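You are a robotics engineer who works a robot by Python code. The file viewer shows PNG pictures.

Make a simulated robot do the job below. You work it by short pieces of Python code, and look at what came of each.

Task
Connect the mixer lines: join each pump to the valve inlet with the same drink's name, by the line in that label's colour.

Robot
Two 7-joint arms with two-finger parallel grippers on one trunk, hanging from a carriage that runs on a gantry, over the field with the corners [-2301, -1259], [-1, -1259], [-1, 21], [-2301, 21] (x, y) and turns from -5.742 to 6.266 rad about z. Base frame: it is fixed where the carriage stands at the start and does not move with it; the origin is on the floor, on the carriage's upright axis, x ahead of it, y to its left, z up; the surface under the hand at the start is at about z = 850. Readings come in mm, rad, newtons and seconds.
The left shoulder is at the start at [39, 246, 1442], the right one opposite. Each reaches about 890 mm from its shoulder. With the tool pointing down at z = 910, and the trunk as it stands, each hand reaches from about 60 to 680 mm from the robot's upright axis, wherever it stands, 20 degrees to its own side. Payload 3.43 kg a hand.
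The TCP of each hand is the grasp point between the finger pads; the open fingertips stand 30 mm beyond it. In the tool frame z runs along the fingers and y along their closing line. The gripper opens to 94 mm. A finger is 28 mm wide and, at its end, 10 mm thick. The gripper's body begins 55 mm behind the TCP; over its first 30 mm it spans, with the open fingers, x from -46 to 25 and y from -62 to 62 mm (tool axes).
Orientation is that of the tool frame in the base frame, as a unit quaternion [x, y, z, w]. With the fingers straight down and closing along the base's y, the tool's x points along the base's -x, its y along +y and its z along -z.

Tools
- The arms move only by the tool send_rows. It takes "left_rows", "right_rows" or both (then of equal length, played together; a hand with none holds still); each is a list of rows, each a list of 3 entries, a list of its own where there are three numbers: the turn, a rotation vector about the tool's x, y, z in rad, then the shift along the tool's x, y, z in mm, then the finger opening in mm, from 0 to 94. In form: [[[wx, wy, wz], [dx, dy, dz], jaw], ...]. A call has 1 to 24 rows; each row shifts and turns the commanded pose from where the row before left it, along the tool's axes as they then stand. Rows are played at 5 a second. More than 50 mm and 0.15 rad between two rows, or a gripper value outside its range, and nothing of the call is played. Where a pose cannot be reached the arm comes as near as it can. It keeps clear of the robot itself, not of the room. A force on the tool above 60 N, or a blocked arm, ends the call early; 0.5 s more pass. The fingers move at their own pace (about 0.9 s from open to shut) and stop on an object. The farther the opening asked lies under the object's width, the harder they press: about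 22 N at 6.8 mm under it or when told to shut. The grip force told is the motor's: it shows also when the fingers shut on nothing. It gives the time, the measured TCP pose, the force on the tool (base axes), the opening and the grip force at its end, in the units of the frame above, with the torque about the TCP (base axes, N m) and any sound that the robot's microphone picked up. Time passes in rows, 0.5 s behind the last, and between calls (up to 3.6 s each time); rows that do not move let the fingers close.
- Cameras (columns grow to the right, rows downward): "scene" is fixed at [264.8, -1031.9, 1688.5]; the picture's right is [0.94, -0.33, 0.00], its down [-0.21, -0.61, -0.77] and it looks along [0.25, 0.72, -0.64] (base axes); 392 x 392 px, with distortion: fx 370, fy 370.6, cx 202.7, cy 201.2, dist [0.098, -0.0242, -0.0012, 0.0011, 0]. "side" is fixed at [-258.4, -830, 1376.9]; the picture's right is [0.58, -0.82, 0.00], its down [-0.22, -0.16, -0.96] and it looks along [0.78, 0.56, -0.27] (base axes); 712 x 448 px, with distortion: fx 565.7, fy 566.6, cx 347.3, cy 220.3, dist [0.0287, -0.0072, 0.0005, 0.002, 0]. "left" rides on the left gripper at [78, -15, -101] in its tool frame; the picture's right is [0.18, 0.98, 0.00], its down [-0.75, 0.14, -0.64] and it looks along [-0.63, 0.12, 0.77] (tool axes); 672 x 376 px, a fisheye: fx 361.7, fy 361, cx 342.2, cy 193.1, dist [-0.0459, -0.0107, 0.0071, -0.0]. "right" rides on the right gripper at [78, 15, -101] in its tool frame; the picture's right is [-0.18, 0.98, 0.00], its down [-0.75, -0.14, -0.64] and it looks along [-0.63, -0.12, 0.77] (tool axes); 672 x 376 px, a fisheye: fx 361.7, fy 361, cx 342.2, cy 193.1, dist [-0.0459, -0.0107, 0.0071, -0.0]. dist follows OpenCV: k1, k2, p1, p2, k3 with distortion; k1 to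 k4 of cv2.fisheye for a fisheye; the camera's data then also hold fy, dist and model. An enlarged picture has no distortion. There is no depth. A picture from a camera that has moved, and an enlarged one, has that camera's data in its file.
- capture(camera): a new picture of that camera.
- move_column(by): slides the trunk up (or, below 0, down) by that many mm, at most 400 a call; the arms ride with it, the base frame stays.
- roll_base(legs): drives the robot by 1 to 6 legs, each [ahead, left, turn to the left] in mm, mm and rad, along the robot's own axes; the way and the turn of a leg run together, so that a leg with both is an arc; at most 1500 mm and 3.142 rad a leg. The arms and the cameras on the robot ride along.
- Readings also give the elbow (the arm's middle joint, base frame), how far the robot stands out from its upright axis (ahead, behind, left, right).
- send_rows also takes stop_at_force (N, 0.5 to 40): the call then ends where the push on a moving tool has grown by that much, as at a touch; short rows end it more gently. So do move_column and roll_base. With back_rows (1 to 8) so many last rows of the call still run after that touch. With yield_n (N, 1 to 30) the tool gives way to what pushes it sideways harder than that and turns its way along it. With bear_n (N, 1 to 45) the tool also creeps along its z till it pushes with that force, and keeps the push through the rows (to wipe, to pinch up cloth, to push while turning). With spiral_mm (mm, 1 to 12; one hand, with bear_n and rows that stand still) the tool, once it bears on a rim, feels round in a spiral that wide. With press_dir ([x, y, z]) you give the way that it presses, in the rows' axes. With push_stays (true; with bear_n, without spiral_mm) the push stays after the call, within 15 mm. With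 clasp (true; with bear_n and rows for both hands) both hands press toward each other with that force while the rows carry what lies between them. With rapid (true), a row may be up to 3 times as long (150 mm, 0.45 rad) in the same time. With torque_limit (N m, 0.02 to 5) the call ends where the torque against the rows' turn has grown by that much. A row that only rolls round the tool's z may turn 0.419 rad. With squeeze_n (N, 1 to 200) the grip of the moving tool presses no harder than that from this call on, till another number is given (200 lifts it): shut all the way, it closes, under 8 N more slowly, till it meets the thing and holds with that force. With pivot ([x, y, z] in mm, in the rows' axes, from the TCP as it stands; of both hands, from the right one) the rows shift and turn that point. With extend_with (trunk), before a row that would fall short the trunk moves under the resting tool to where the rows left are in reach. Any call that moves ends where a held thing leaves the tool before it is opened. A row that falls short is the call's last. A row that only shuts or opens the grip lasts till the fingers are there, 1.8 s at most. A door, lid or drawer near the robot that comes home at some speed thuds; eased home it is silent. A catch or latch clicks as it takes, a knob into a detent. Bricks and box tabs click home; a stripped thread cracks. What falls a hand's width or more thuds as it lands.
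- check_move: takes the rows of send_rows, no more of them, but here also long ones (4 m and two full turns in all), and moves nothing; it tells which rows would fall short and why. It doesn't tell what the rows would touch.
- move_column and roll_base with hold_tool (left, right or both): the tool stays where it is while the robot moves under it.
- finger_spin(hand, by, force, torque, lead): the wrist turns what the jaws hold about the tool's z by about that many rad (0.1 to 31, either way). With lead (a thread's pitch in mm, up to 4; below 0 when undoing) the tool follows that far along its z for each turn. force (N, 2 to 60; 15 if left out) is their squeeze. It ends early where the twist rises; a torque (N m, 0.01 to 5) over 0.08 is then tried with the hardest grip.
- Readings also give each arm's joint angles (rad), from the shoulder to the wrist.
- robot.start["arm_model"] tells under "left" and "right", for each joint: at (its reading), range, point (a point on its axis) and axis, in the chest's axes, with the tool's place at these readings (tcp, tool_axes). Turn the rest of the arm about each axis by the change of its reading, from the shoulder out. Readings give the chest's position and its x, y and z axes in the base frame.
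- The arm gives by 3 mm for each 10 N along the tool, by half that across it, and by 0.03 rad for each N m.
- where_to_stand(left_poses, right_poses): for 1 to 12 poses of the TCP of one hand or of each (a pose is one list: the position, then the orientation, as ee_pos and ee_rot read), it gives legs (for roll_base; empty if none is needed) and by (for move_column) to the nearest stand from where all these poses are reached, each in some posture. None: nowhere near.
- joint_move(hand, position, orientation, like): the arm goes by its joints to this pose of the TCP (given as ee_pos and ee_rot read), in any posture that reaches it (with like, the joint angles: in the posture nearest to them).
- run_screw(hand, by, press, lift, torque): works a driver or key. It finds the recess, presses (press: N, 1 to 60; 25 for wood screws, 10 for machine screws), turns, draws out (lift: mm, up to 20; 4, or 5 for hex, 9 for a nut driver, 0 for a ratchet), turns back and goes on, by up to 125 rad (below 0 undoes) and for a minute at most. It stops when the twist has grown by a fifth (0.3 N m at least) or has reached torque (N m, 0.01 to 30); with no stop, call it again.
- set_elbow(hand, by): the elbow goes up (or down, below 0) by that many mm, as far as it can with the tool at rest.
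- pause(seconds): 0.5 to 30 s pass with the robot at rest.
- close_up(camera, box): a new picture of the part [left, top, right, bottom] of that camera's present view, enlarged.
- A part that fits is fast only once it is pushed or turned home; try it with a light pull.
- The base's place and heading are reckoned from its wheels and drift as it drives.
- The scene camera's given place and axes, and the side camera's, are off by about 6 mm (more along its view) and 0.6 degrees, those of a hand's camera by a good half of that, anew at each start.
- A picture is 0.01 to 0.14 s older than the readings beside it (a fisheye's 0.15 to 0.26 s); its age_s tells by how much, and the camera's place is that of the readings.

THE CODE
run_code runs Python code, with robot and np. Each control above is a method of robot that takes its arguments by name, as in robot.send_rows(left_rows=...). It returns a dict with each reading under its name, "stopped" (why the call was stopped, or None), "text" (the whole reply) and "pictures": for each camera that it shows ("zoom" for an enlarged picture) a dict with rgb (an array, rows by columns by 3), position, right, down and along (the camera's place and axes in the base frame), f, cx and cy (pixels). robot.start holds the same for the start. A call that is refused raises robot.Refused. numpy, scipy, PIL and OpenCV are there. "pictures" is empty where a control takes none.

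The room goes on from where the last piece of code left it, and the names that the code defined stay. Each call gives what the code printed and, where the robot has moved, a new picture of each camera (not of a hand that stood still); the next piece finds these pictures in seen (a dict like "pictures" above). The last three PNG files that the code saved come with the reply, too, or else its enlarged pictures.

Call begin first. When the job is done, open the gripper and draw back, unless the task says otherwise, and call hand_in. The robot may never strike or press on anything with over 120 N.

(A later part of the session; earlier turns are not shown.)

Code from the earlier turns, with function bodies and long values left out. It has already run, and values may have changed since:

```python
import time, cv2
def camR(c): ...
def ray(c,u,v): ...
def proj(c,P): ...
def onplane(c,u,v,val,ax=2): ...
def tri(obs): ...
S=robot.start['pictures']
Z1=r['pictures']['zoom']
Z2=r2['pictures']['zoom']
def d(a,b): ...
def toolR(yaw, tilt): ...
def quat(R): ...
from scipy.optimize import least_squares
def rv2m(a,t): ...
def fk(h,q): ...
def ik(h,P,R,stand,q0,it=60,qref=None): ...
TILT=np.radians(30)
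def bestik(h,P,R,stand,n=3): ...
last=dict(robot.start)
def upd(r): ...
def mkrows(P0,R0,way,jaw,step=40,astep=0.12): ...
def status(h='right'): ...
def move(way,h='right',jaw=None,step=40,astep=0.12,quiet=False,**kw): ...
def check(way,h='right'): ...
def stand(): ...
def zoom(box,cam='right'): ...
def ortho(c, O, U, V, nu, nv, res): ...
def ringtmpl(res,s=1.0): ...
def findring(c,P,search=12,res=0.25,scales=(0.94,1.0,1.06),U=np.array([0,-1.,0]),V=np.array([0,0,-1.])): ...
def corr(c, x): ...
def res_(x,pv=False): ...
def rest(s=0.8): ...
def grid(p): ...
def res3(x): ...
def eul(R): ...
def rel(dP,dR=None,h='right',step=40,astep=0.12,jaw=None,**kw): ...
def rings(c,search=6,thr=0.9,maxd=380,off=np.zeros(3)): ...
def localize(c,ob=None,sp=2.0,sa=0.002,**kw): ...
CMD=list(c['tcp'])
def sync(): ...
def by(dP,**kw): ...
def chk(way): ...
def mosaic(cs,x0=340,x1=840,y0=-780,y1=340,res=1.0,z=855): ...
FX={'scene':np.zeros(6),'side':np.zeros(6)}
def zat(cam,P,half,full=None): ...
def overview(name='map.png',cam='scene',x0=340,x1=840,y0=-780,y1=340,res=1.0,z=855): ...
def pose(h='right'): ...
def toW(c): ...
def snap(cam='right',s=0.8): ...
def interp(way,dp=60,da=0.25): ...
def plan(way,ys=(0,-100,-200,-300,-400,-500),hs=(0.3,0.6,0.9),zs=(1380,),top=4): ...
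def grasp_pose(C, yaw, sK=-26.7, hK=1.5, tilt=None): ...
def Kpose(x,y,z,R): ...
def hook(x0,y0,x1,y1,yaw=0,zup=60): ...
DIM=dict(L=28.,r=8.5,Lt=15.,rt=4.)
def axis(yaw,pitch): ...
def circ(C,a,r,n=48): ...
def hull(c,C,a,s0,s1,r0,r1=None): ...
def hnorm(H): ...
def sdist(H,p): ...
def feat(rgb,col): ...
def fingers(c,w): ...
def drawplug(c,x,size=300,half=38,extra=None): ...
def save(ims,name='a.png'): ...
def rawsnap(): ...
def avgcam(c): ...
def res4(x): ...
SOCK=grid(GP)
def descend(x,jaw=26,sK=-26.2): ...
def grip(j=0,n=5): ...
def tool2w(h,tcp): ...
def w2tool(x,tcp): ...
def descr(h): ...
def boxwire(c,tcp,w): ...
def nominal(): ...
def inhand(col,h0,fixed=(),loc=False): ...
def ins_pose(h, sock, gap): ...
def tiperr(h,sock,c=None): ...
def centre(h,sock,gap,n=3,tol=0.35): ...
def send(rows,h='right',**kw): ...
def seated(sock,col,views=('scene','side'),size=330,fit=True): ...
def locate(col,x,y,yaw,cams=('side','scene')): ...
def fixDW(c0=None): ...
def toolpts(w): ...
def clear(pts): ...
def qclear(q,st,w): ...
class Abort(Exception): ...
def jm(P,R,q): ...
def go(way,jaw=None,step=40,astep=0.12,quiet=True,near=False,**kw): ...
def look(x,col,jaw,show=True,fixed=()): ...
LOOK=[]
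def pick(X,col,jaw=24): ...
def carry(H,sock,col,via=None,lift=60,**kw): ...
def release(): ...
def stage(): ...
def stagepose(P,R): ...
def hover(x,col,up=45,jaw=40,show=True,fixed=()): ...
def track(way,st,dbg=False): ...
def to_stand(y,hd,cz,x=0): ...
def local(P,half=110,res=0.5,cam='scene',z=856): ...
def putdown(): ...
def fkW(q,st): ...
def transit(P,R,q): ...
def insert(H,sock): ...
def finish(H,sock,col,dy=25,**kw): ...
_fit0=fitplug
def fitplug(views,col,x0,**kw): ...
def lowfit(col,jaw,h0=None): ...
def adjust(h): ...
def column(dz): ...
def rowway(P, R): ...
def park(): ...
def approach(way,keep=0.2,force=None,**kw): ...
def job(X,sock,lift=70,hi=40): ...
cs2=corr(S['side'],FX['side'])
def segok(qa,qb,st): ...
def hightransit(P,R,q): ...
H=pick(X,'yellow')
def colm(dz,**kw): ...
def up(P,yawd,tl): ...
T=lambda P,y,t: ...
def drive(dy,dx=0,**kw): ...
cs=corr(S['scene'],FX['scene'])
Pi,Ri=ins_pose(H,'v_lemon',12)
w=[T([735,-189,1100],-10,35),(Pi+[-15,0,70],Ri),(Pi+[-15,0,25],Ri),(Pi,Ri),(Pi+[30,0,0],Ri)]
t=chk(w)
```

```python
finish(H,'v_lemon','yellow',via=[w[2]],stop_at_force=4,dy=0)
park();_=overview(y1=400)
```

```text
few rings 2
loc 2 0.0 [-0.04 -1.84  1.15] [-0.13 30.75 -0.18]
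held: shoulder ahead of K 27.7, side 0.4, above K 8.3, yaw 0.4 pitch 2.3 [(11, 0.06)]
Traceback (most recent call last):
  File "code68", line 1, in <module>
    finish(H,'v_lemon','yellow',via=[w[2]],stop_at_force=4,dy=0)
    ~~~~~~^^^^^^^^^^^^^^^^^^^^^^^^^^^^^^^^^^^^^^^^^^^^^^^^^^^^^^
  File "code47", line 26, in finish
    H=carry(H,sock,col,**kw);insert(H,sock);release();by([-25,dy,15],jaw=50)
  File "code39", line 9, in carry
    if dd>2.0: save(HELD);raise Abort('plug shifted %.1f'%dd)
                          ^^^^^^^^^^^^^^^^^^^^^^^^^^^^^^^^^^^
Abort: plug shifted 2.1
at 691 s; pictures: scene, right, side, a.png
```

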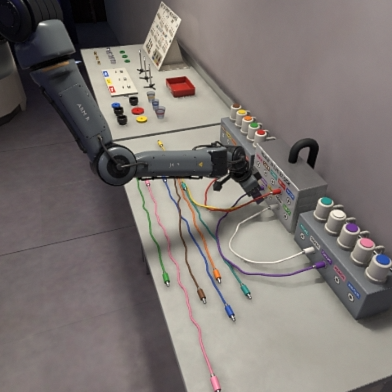

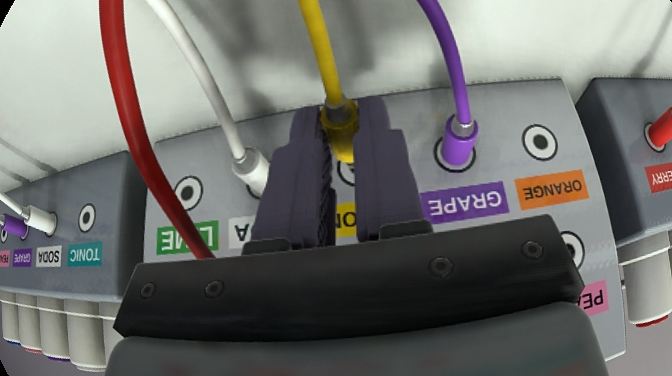

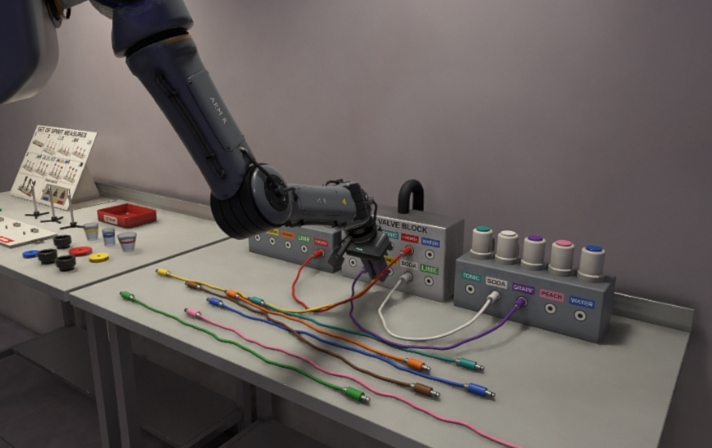

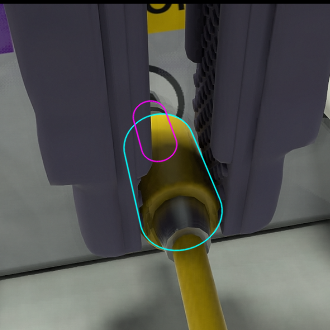

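```python
def fixzoom(z,cam):
    c=corr(S[cam],FX[cam]);z=dict(z);dR=camR(c).T@camR(S[cam]);z['position']=c['position'];z['right'],z['down'],z['along']=camR(z)@dR.T;return z
FEAT=dict(SOCK);TM={};UU,VV=np.array([0,-1.,0]),np.array([0,0,-1.]);RES=0.4
def prep(o,s): return cv2.GaussianBlur(o.astype(np.float32),(0,0),s/RES)
ZA,ZB=fixzoom(Z1,'side'),fixzoom(Z2,'side');dem=[]
for n,P in SOCK.items():
    z=ZB if P[1]<-340 else ZA
    sc,Q,uv,s=findring(z,P,search=4,res=0.4,scales=(1.0,));off=Q-P
    for k,dy in enumerate((16,0,-16)):
        C=P+[0,dy,28.5];TM[n+str(k)]=prep(ortho(z,C+off,UU,VV,45,57,RES),0.3);FEAT[n+str(k)]=C
    if n in('v_lemon','p_cola','p_water'): dem+=[TM[n+str(k)].astype(np.uint8) for k in range(3)];print(n,sc,off)
def findmark(c,n,search):
    T_=TM[n];m_=int(search/RES);o=prep(ortho(c,FEAT[n],UU,VV,T_.shape[1]+2*m_,T_.shape[0]+2*m_,RES),0.45)
    m=cv2.matchTemplate(o,T_,cv2.TM_CCOEFF_NORMED);j,i=np.unravel_index(m.argmax(),m.shape)
    if not(0<i<m.shape[1]-1 and 0<j<m.shape[0]-1): return 0,None,None
    di=0.5*(m[j,i-1]-m[j,i+1])/(m[j,i-1]-2*m[j,i]+m[j,i+1]);dj=0.5*(m[j-1,i]-m[j+1,i])/(m[j-1,i]-2*m[j,i]+m[j+1,i])
    Q=FEAT[n]+(i+di-m_)*RES*UU+(j+dj-m_)*RES*VV;return float(m[j,i]),Q,proj(c,Q)
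_rings0=rings
def rings(c,search=6,thr=0.9,maxd=330,off=np.zeros(3)):
    out=_rings0(c,search,thr,maxd)
    for n in TM:
        P=FEAT[n];uv=proj(c,P)
        if (P-c['position'])@c['along']<30 or not(20<uv[0]<652 and 20<uv[1]<300) or np.linalg.norm(P-c['position'])>maxd:continue
        sc,Q,uv=findmark(c,n,min(search,8))
        if sc>0.9: out.append((n,uv,Q,sc))
    return out
def localize(c,ob=None,sp=2.0,sa=0.002,**kw):
    if ob is None: ob=rings(c,**kw)
    if not ob: raise Abort('no landmarks')
    for it in range(2):
        Pw=np.array([FEAT[o[0]] for o in ob]);uv=np.array([o[1] for o in ob]);sg=np.array([0.12 if o[0] in SOCK else 0.3 for o in ob])[:,None]
        f=lambda x:np.r_[((np.atleast_2d(proj(corr(c,x),Pw))-uv)/sg).ravel(),x[:3]/sp,x[3:]/sa]
        s=least_squares(f,np.zeros(6),x_scale='jac',loss='soft_l1');e=np.linalg.norm(s.fun[:-6].reshape(-1,2)*sg,axis=1)
        if e.max()<1.2 or len(ob)<3: break
        ob=[o for o,a in zip(ob,e) if a<max(1.2,np.median(e))]
    c2=corr(c,s.x);dR=camR(c2).T@camR(c);P,R=c['tcp']
    c2['tcp']=(c2['position']+dR@(P-c['position']),dR@R);c2['n']=len(ob);c2['rms']=float(np.sqrt(np.mean(e**2)))
    return c2
c0=snap();ob=rings(c0);print([(o[0],round(o[3],2),(o[2]-FEAT[o[0]])[1:].round(1).tolist()) for o in ob])
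c=localize(c0,ob);print(c['tcp'][0],c['n'],c['rms'],localize(c0,[o for o in ob if o[0] in SOCK])['tcp'][0],localize(c0,[o for o in ob if o[0] not in SOCK])['tcp'][0])
h,V,x,c=inhand('yellow',H,('scene','side'),loc=True)
save([drawplug(v,x,400,34) for v in V])
```

```text
p_cola 0.9317380785942078 [0.   0.54 0.08]
p_water 0.9625099897384644 [ 0.    0.22 -0.05]
v_lemon 0.972726583480835 [0.   0.43 0.  ]
[('p_tonic', 0.95, [0.8, 0.8]), ('v_orange', 0.94, [-0.4, 0.8]), ('p_tonic0', 0.92, [0.7, 0.6]), ('p_tonic1', 0.92, [0.8, 0.6]), ('p_tonic2', 0.93, [1.0, 0.7]), ('p_soda0', 0.93, [1.2, 0.6]), ('v_peach0', 0.95, [-0.3, 0.6]), ('v_orange0', 0.98, [-0.3, 0.8]), ('v_orange1', 0.97, [-0.4, 0.8]), ('v_orange2', 0.98, [-0.4, 0.8]), ('v_grape0', 0.96, [-0.4, 0.8]), ('v_grape1', 0.96, [-0.3, 0.7]), ('v_lime2', 0.91, [0.3, 0.7])]
[ 757.01 -189.84  921.14] 13 0.1016077142981271 [ 756.83 -190.11  921.2 ] [ 757.01 -189.87  921.14]
loc 13 0.1 [ 0.16 -1.57  1.12] [-0.19 30.73 -0.22]
held: shoulder ahead of K 27.6, side 0.5, above K 8.1, yaw 0.3 pitch 3.1 [(12, 0.05)]
at 692 s; pictures: scene, side, a.png
```

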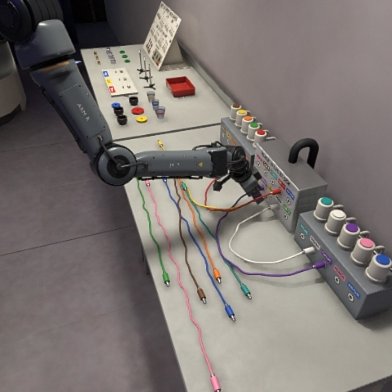

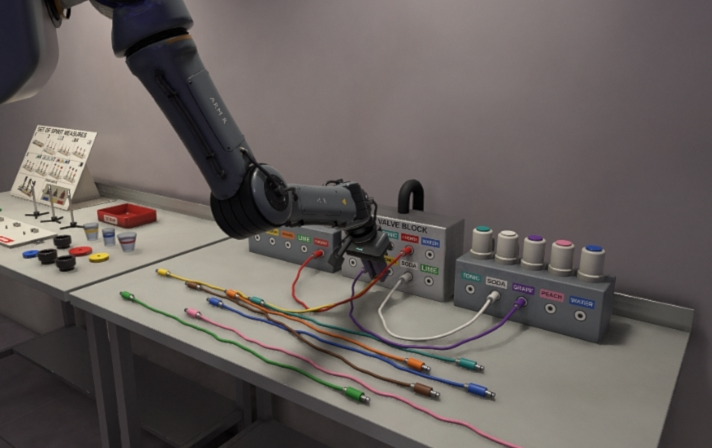

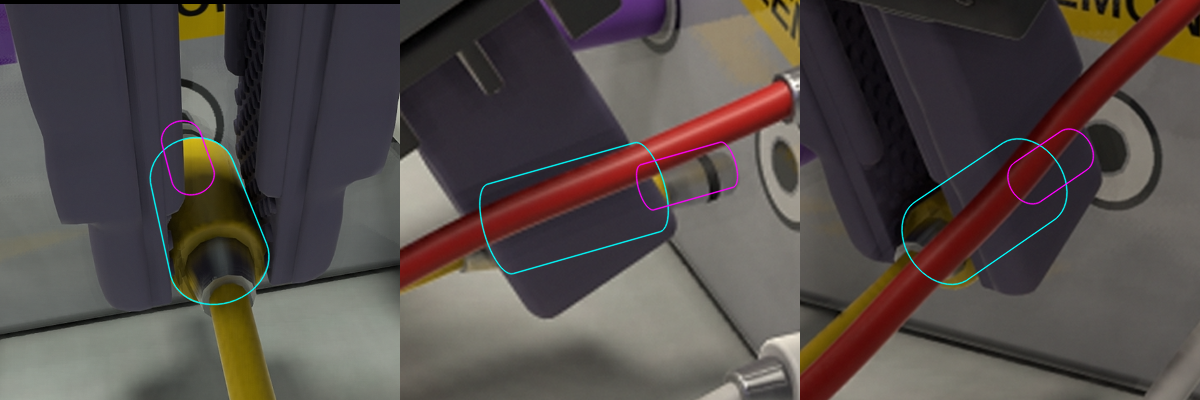

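```python
def fitplug(views,col,x0,**kw):
    DIM.update(L=27.7,r=8.0) if col=='white' else DIM.update(L=27.7,r=7.97) if col=='yellow' else DIM.update(L=27.55,r=7.88)
    return _fit0(views,col,x0,**kw)
H=(h[0]+toolR(0,TILT).T@[1.2,0,-0.7],h[1])
insert(H,'v_lemon');release();by([-25,0,15],jaw=40)
save(seated('v_lemon','yellow',views=('scene',)))
park();_=overview(y1=400)
```

```text
tip err [-10.58  -0.64   2.45] [0.04 3.79] 13 0.1
 tip err [-3.67  0.2   0.1 ] [0.14 0.19] 13 0.12
NOTE ['heard: snap']
push [-3.9, -5.1, -7.3, -10.3, -11.9, -9.1, -10.7] [-10.7, 1.0, 0.1] snap True depth [15.89  0.39 -1.  ]
pull [4.0, 1.1, -2.8] depth [15.82  0.32  0.69]
seat v_lemon [ 1.54  0.32 -0.07] [ 0.   -1.16] [(75, 0.04)] 22
at 720 s; pictures: scene, right, side, a.png, map.png
```

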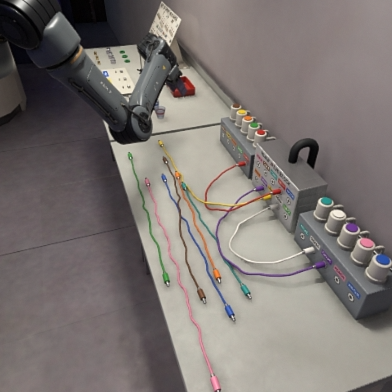

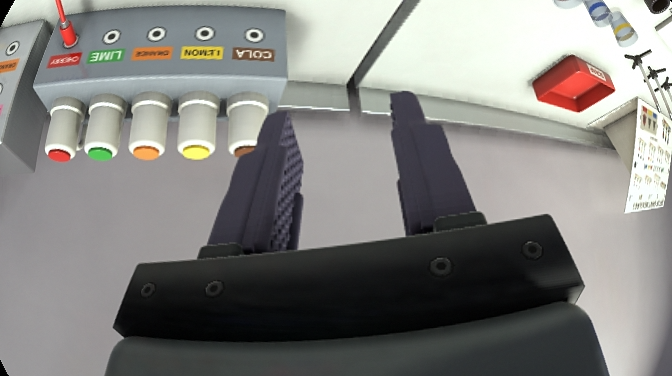

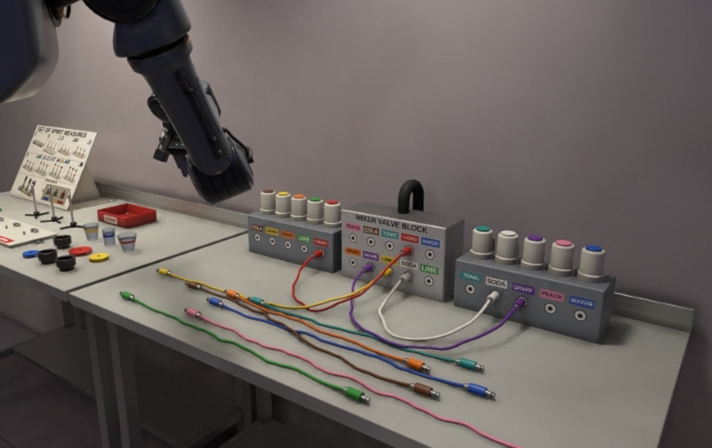

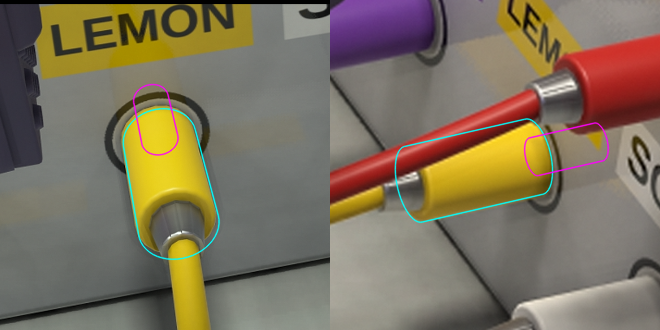

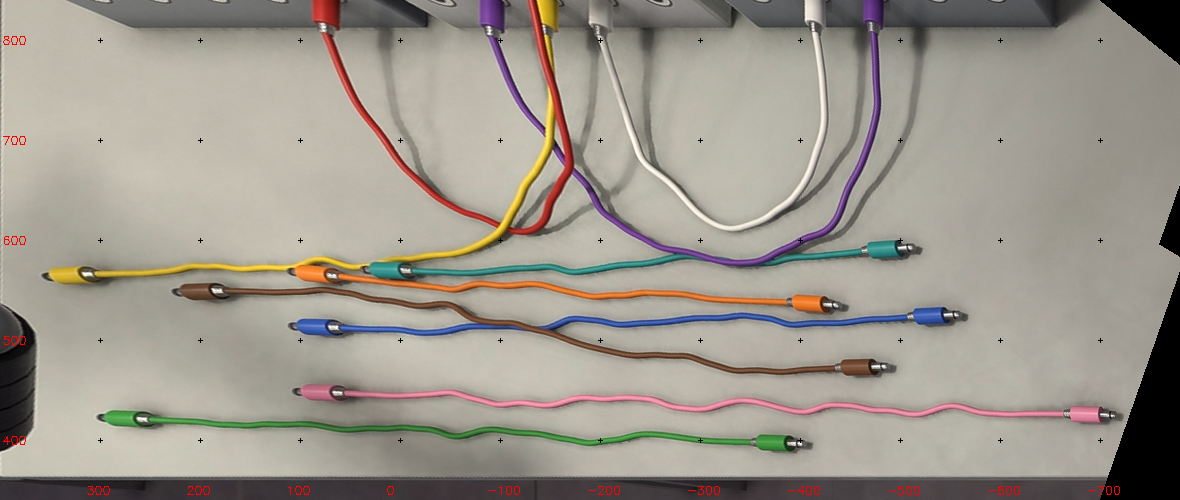

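```python
X,im=locate('yellow',566,322,92)
P,R=grasp_pose(X[:3],X[3]);P2,R2=grasp_pose([685,340],np.radians(78))
way=[(P+[0,0,80],R),(P+[0,0,45],R),(P,R),(P+[0,-10,70],R),(P2+[0,0,60],R2),(P2+[0,0,8],R2)]
approach(way,ys=(0,),hs=(0.9,1.1),zs=(1300,1380),keep=0.3);X=hover(X,'yellow',show=False)
H=pick(X,'yellow');go(way[3:],step=12,stop_at_force=3);putdown()
park();_=overview(y1=400)
```

```text
located yellow [563.82 318.78 858.72] [91.73 -1.22] [(77, 0.11), (76, 0.13)]
now -1.00 [((0, 1.1, 1380), 0.47), ((0, 0.9, 1380), 0.38), ((0, 1.1, 1300), 0.37), ((0, 0.9, 1300), 0.3)]
stand [-9.5, 3.6, 1.101] [-5.5, 3.1, 1380.8] tcp [ 555.47  387.26 1033.54]
margin 0.48 legs rows [ 0.61  1.16 -0.6   1.79 -1.16 -0.27  1.4 ] every row is in reach
plug [562.55 320.99 858.47] [93.3  -0.59] [(75, 0.03)] moved [-1.27  2.21 -0.25]
touch True dev [ 0.22 -0.57 -0.32] [0.4, 0.3, 0.2]
low: shoulder ahead of K 27.3, side 0.2, above K 7.6, yaw 0.4 pitch 0.1 [(73, 0.01)]
t738 pos [563.1 305.  882.2] yaw/tilt/roll [93.  30.1  0.1] F [ 0.1 -0.5  0.2] w 14.6 g 21.6 stop None
at 758 s; pictures: scene, right, left, side, map.png
```

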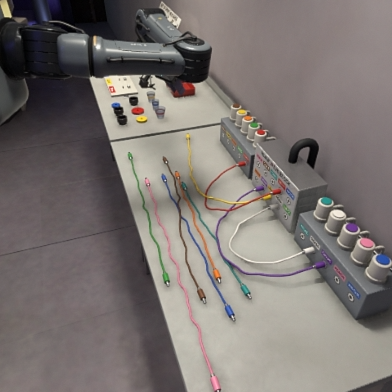

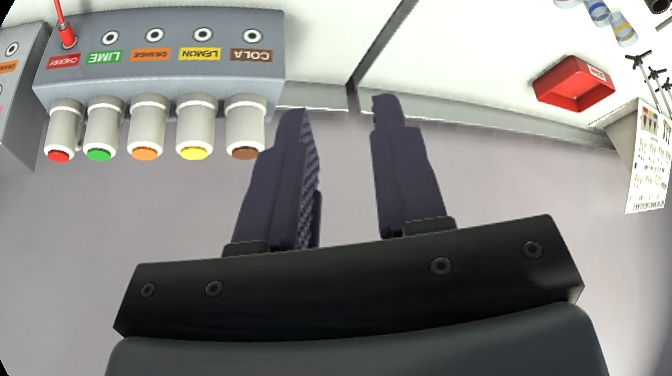

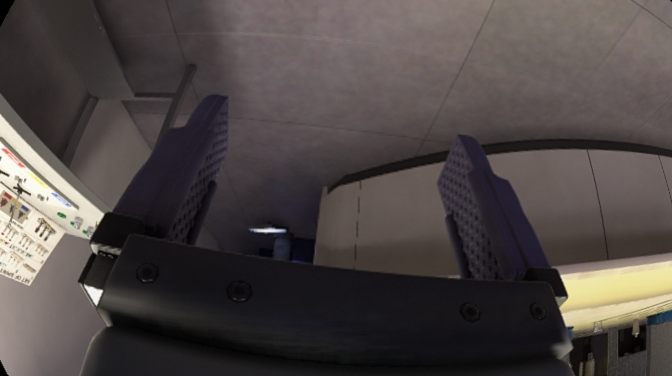

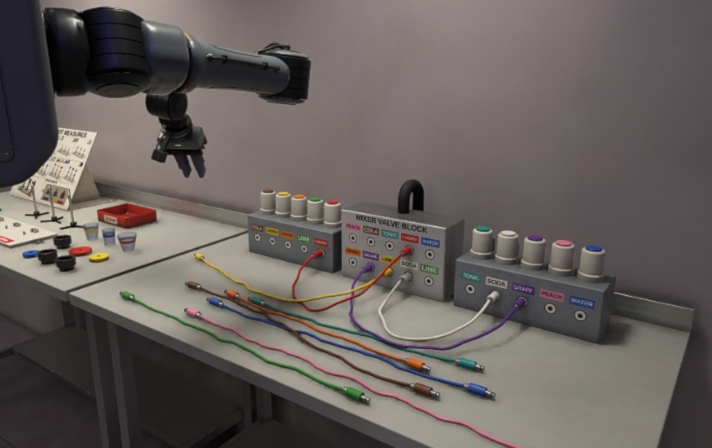

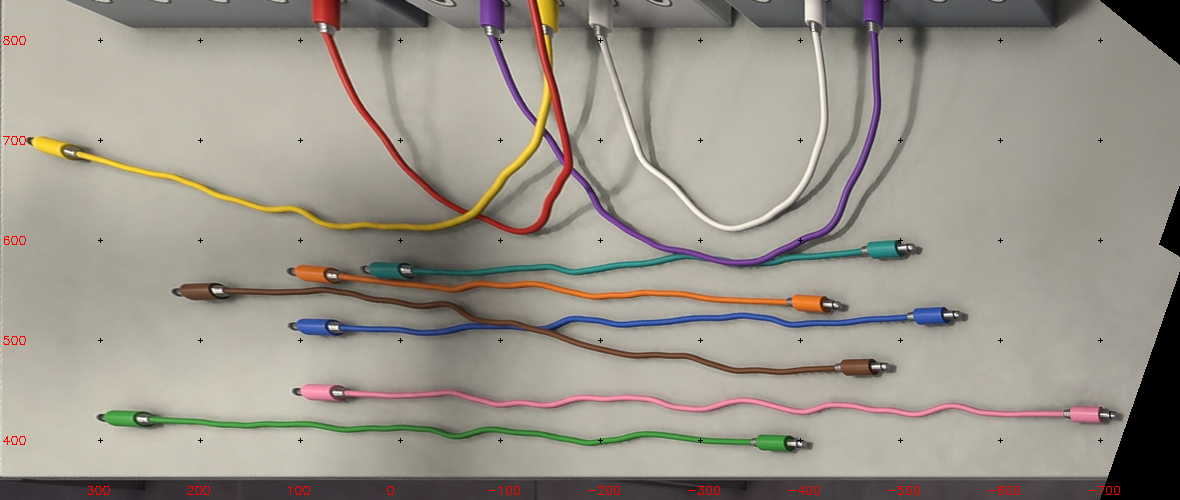

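```python
R=toolR(0,TILT)
way=[(Kpose(557,120,930,R),R),(Kpose(557,120,851,R),R),(Kpose(529,120,851,R),R),(Kpose(529,120,930,R),R)]
approach(way,keep=0.1);fixDW()
hook(557,120,529,120)
by([40,60,60]);save([local([550,70],110)])
```

```text
margin 0.33 legs 1 [-0.28  0.4   0.24  2.29  0.02 -1.8   1.01] every row is in reach
few rings 0
t770 pos [555.  120.8 884.1] yaw/tilt/roll [-0.  30.1  0.2] F [-0.3  0.4 -0.3] w 0.2 g 18.0 stop None
t771 pos [526.4 119.4 885. ] yaw/tilt/roll [-0.2 30.1  0.2] F [ 1.1  0.1 -0.1] w 0.2 g 17.0 stop None
at 774 s; pictures: scene, right, side, a.png
```

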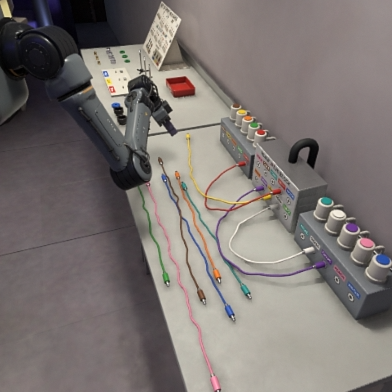

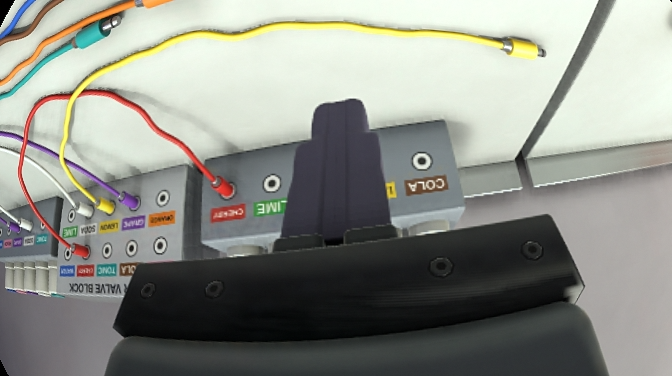

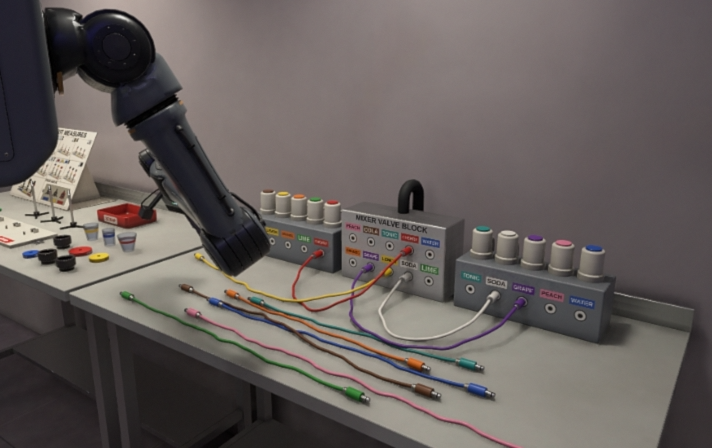

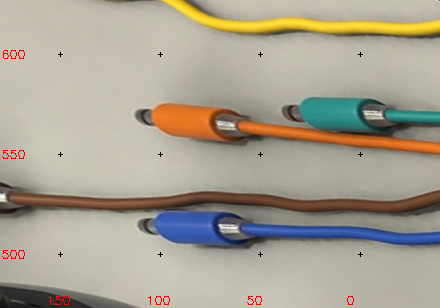

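```python
X,im=locate('orange',566,75,87,cams=('scene',))
way=job(X,'p_orange',lift=110,hi=90);approach(way,zs=(1380,1470),hs=(0.6,0.9),ys=(0,-150),keep=0.25);X=hover(X,'orange',show=False)
H=pick(X,'orange');by([0,0,30],step=10)
finish(H,'p_orange','orange',via=way[3:6])
park();_=overview(y1=400)
```

```text
located orange [565.24  77.45 857.51] [83.79 -1.02] [(75, 0.07)]
now 0.03 [((0, 0.9, 1470), 0.46), ((0, 0.9, 1380), 0.0), ((0, 0.6, 1380), -1.0), ((0, 0.6, 1470), -1.0)]
stand [-9.3, 2.8, 0.896] [-5.6, 2.9, 1469.6] tcp [ 596.39   62.07 1171.34]
margin 0.46 legs 1 [-0.44  1.19  0.15  1.99 -0.91 -0.24  1.1 ] every row is in reach
resync [ 0.72 -1.59 -1.  ] [-0.06  0.07 -0.09]
plug [564.77  75.28 858.46] [84.31 -1.1 ] [(75, 0.02)] moved [-0.47 -2.17  0.95]
touch True dev [ 0.25 -0.19  0.77] [-0.7, 0.2, 0.3]
low: shoulder ahead of K 28.9, side 0.2, above K 8.1, yaw 0.1 pitch 0.2 [(73, 0.05)]
low: shoulder ahead of K 25.8, side -0.3, above K 7.7, yaw 0.1 pitch -0.6 [(73, 0.04)]
low: shoulder ahead of K 27.9, side 0.1, above K 8.0, yaw 0.1 pitch -0.1 [(73, 0.05)]
t804 pos [562.1  60.5 883.1] yaw/tilt/roll [84.4 30.1 -0.1] F [ 0.3 -1.1  0.3] w 14.5 g 22.1 stop None
drift [-0.19  0.29  0.5 ] -0.2 15 0.08
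loc 18 0.09 [0.04 0.09 0.46] [-0.13 30.08  0.26]
held: shoulder ahead of K 28.0, side 0.4, above K 8.1, yaw 0.4 pitch 0.8 [(13, 0.06)]
 tip err [-11.96   0.79   0.94] [0.39 0.89] 18 0.09
 tip err [-4.14  0.72 -0.55] [-0.1  -0.04] 21 0.12
 tip err [-3.32 -0.54  0.37] [-0.06 -0.17] 20 0.08
 tip err [-4.3  -0.11  0.22] [-0.07 -0.16] 20 0.1
NOTE ['heard: snap']
push [-3.9, -5.5, -6.6, -9.8, -9.9, -8.7] [-8.7, -0.1, -0.1] snap True depth [15.93  0.31 -0.63]
pull [6.5, 1.4, -3.2] depth [15.8   0.15  0.58]
seat p_orange [1.36 0.31 0.12] [-0.26 -0.5 ] [(75, 0.11)] 12
at 841 s; pictures: scene, right, left, side, a.png, map.png
```

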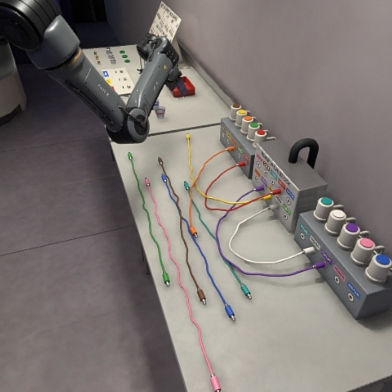

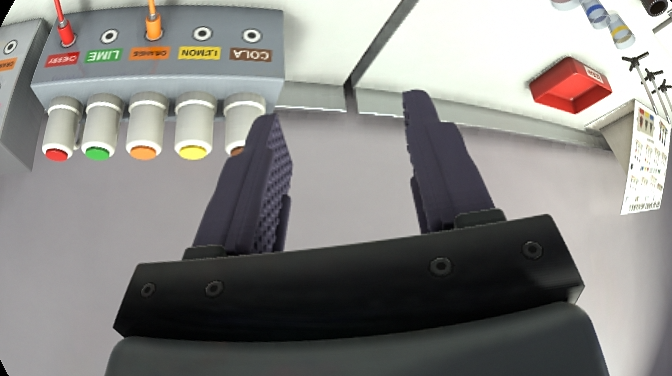

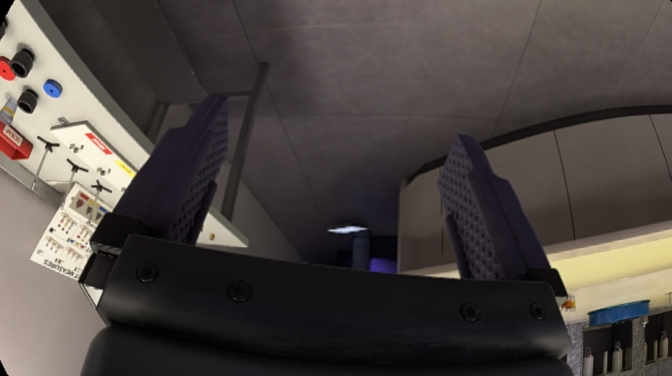

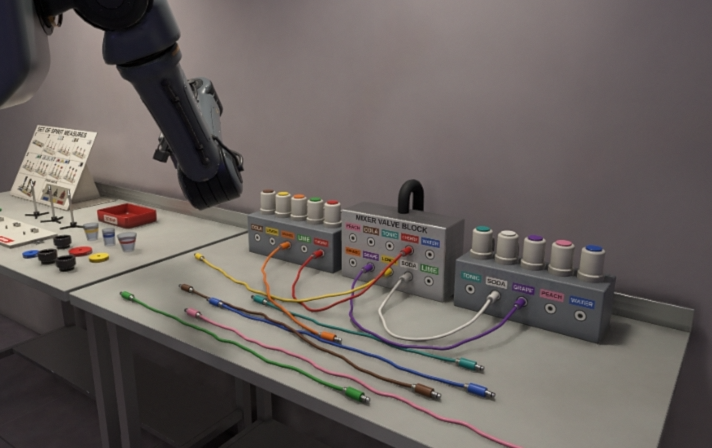

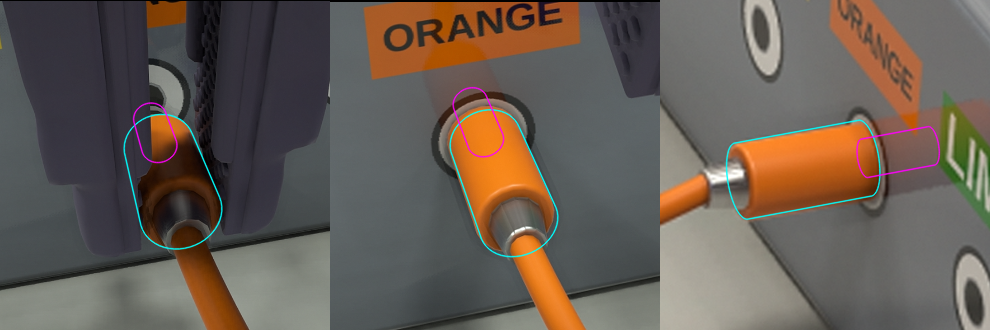

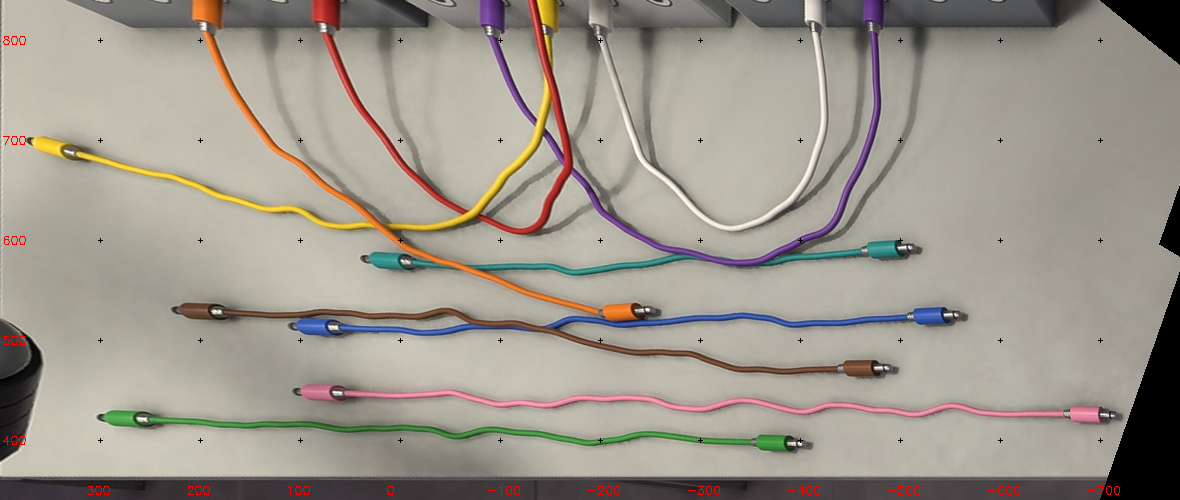

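```python
R=toolR(0,TILT)
way=[(Kpose(531,-274,930,R),R),(Kpose(531,-274,851,R),R),(Kpose(503,-274,851,R),R),(Kpose(503,-274,930,R),R)]
X,im=locate('orange',528,-222,-92)
w2=job(X+[2,0,0,0,0],'v_orange',lift=65,hi=50)
st,q=plan(w2,ys=(0,-150),hs=(0.,0.3,0.6),zs=(1470,1540))
approach(way,force=st)
hook(531,-274,503,-274)
by([90,-40,60]);rest();save([local([530,-220],110)])
```

```text
located orange [ 527.5  -227.48  858.67] [-86.44   0.93] [(52, 0.05), (79, 0.13)]
now 0.26 [((0, 0.6, 1540), 0.38), ((0, 0.6, 1470), 0.18), ((-150, 0.6, 1470), 0.05), ((0, 0.0, 1470), -1.0)]
stand [-3.5, 1.8, 0.604] [-5.8, 3.6, 1539.9] tcp [ 663.77   54.07 1200.52]
margin 0.44 legs rows [-0.72  0.49  0.57  2.02 -0.68 -0.86  1.26] every row is in reach
t850 pos [ 527.6 -273.3  885.1] yaw/tilt/roll [ 0.1 30.   0.3] F [-0.2  0.5 -0.6] w 0.1 g 17.5 stop None
t852 pos [ 500.  -274.3  885.1] yaw/tilt/roll [ 0.1 30.   0.3] F [1.2 0.4 0.9] w 0.1 g 16.8 stop None
at 855 s; pictures: scene, right, left, side, a.png
```

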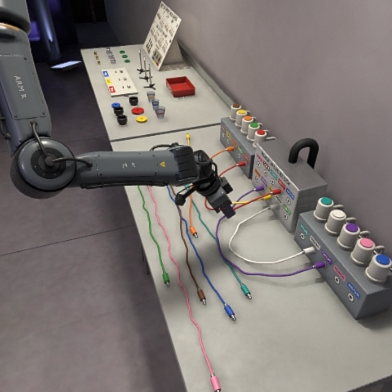

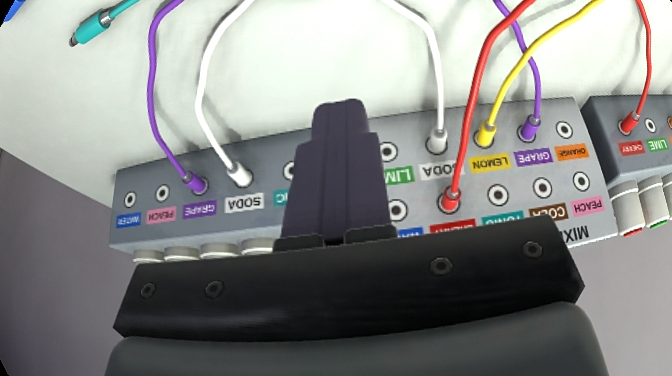

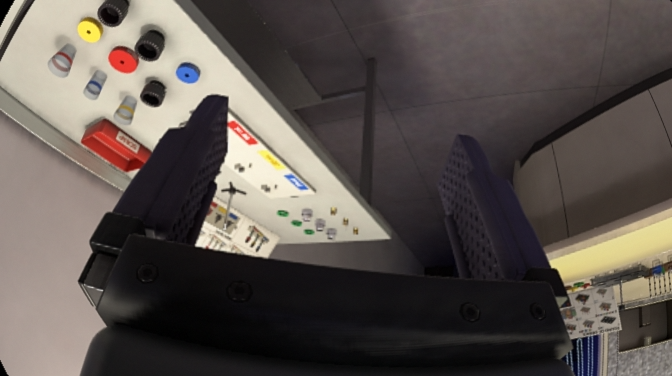

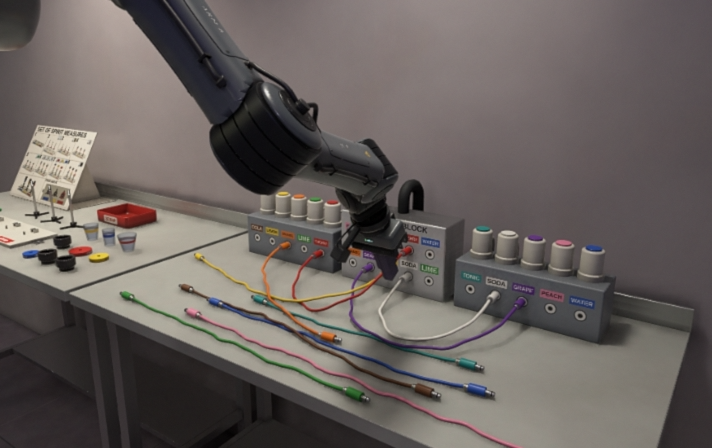

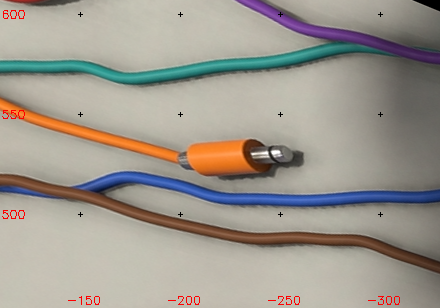

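```python
hook(519,-271,478,-271)
by([90,-40,60]);rest();im0=local([530,-220],110)
X,im=locate('orange',528,-227,-87,cams=('scene',))
way=job(X,'v_orange',lift=65,hi=60);approach(way,keep=0.1);X=hover(X,'orange',show=False)
save([cv2.resize(im0,(471,330))]+LOOK)
```

```text
t858 pos [ 516.9 -270.3  885.4] yaw/tilt/roll [ 0.2 29.9  0.3] F [-0.2  0.6  0.1] w 0.1 g 17.5 stop None
t860 pos [ 477.5 -270.8  885.1] yaw/tilt/roll [ 0.1 30.1  0.3] F [ 1.4 -0.2  1.5] w 0.1 g 17.6 stop None
located orange [ 527.56 -226.77  857.78] [-86.23   0.98] [(79, 0.01)]
margin 0.28 legs rows [-0.31  0.51  0.13  1.85 -0.29 -1.55  1.82] every row is in reach
plug [ 526.93 -226.98  859.21] [-85.91  -0.82] [(75, 0.03)] moved [-0.62 -0.21  1.44]
at 870 s; pictures: scene, right, side, a.png
```

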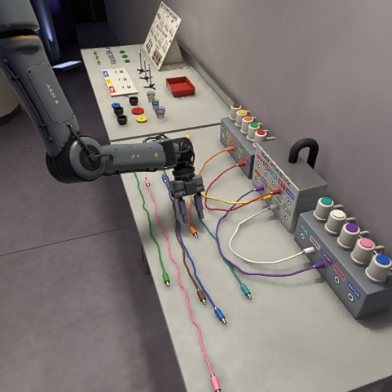

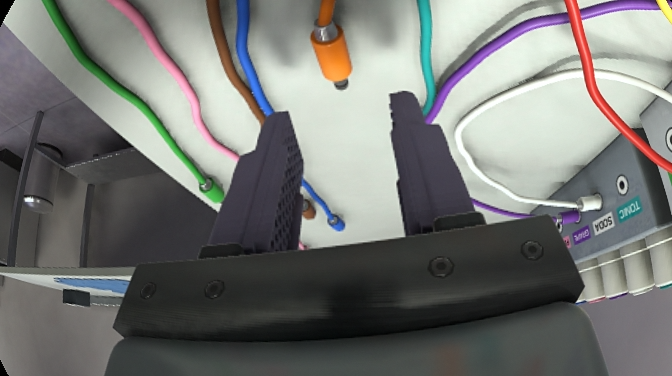

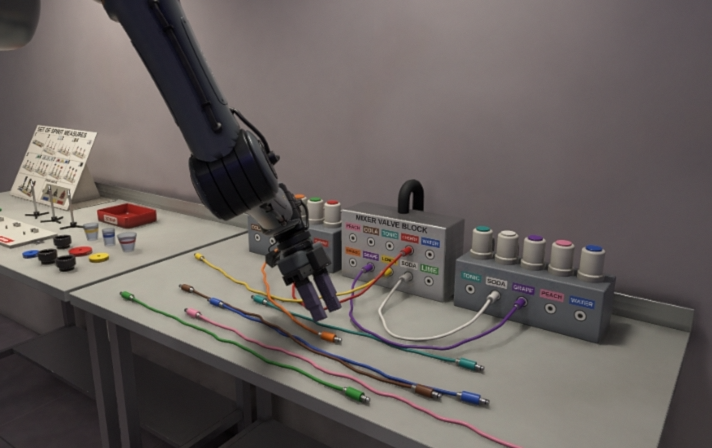

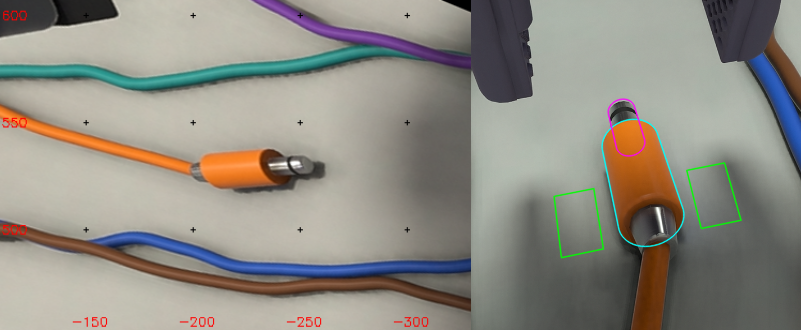

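```python
def fitplug(views,col,x0,**kw):
    DIM.update(L=27.7,r=8.0) if col=='white' else DIM.update(L=27.7,r=7.97) if col in('yellow','orange') else DIM.update(L=27.55,r=7.88)
    return _fit0(views,col,x0,**kw)
def adjust(h):
    R=toolR(0,TILT);p=R@(h[0]-nominal()[0]);Rz=CMD[1]@R.T
    if p[0]<-0.7 or p[0]>1.3 or abs(p[1])>1.5: by(Rz@[(p[0]-0.3)*0.8,p[1]*0.7,0]*[1,1,0]);return True
    return False
H=pick(X,'orange');by([0,0,30],step=10)
finish(H,'v_orange','orange',via=way[3:6])
park();_=overview(y1=400)
```

```text
touch True dev [ 0.69  1.17 -0.3 ] [0.0, -0.5, -0.3]
low: shoulder ahead of K 29.6, side -0.7, above K 7.0, yaw -0.3 pitch -0.3 [(73, 0.04)]
low: shoulder ahead of K 28.1, side -0.2, above K 7.0, yaw -0.3 pitch -0.2 [(73, 0.04)]
t879 pos [ 525.  -213.1  883.2] yaw/tilt/roll [-85.7  29.9   0.3] F [-0.3  0.6  0.6] w 14.7 g 22.2 stop None
drift [ 0.84 -0.89 -0.52] 0.02 18 0.06
loc 15 0.07 [-0.78 -0.34 -0.01] [ 0.23 30.2  -0.05]
held: shoulder ahead of K 28.1, side 0.3, above K 6.9, yaw 0.1 pitch 0.5 [(13, 0.01)]
 tip err [-12.82   0.18   0.23] [0.32 0.7 ] 15 0.07
 tip err [-3.86  0.65 -0.62] [0.36 0.08] 16 0.07
 tip err [-4.24 -0.42  0.34] [0.36 0.11] 16 0.07
 tip err [-3.23  0.23  0.12] [0.34 0.05] 16 0.06
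NOTE ['heard: snap']
push [-2.4, -7.1, -8.2, -10.4, -5.3, -2.1] [-2.1, -1.6, -2.7] snap True depth [16.73  0.07 -1.21]
pull [4.7, -1.1, -5.5] depth [16.56 -0.03  0.52]
seat v_orange [ 1.73  0.12 -0.05] [-0.05 -1.35] [(75, 0.05)] 30
at 914 s; pictures: scene, right, side, a.png, map.png
```

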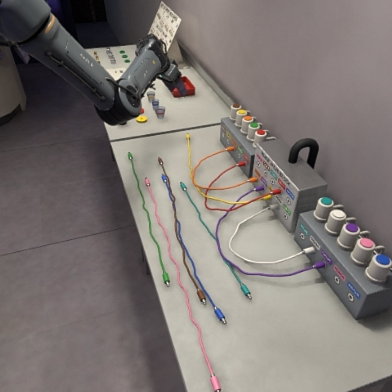

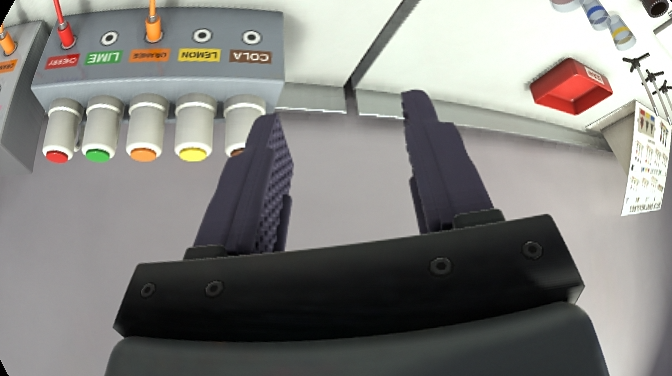

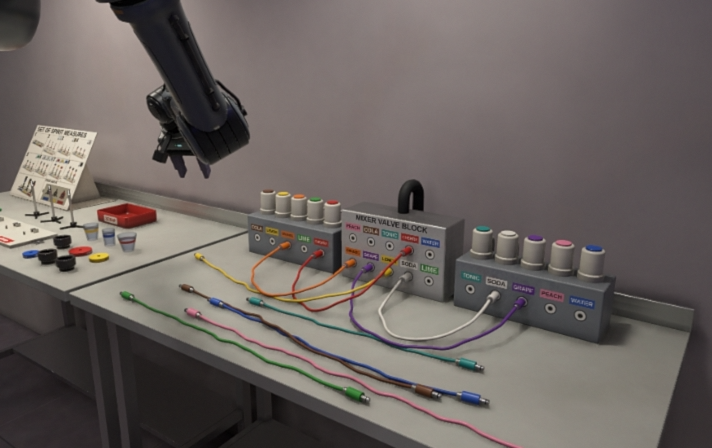

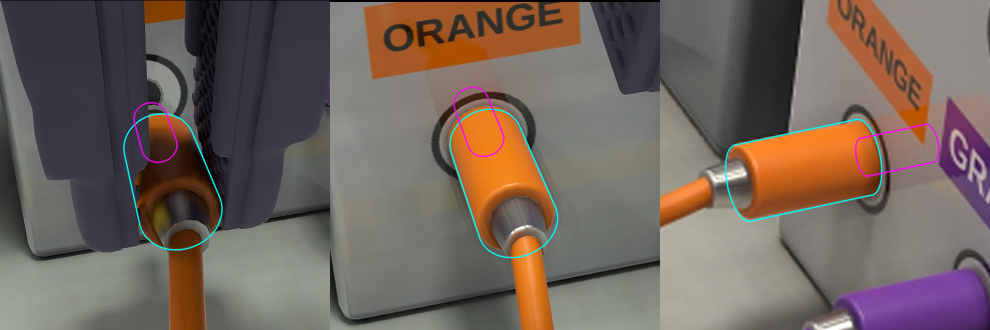

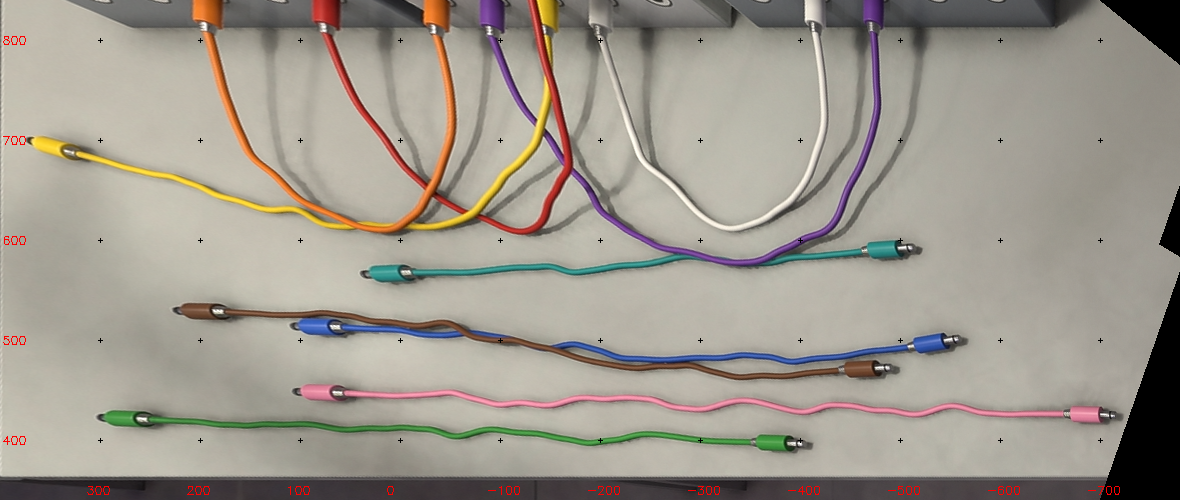

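```python
X,im=locate('teal',591,-486,-88)
w=job(X,'p_tonic',lift=30,hi=90)
way=w[:4]+[T([535,-490,930],-75,30),T([550,-480,1020],-35,30)]+w[4:]
approach(way,zs=(1470,1540),hs=(0.3,0.6,0.9),ys=(0,-150),keep=0.2);X=hover(X,'teal',show=False)
H=pick(X,'teal');go(way[3:6],step=12,astep=0.07,quiet=False)
```

```text
located teal [ 589.8  -488.03  858.36] [-86.95   0.8 ] [(80, 0.05), (80, 0.13)]
now -1.00 [((-150, 0.6, 1540), 0.51), ((0, 0.6, 1470), 0.49), ((0, 0.9, 1470), 0.41), ((-150, 0.9, 1470), 0.39)]
stand [-3.8, -147.0, 0.6] [-4.1, -148.3, 1540.9] tcp [ 620.42   95.97 1129.26]
margin 0.44 legs rows [-0.2   0.54  0.21  1.64  0.45 -1.76  1.48] every row is in reach
resync [-1.84  1.74  0.46] [-0.03 -0.3  -0.31]
plug [ 589.81 -488.07  859.64] [-86.38  -1.43] [(75, 0.03)] moved [ 0.01 -0.04  1.28]
touch True dev [2.7  0.09 0.19] [-0.3, 0.2, -0.3]
low: shoulder ahead of K 27.3, side -1.8, above K 7.6, yaw -0.1 pitch -0.4 [(73, 0.05)]
low: shoulder ahead of K 27.9, side -0.8, above K 7.5, yaw -0.0 pitch -0.2 [(73, 0.03)]
t933 pos [ 588.9 -472.9  883.9] yaw/tilt/roll [-86.   30.3   0. ] F [-0.5  0.  -0.2] w 14.4 g 22.1 stop None
t937 pos [ 551.3 -481.4 1019.3] yaw/tilt/roll [-34.9  30.5  -0. ] F [ 0.4 -0.7 -0.2] w 14.3 g 22.2 stop None
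at 937 s; pictures: scene, right, left, side, 1426_zoom.png, 1435_zoom.png, 1439_zoom.png
```

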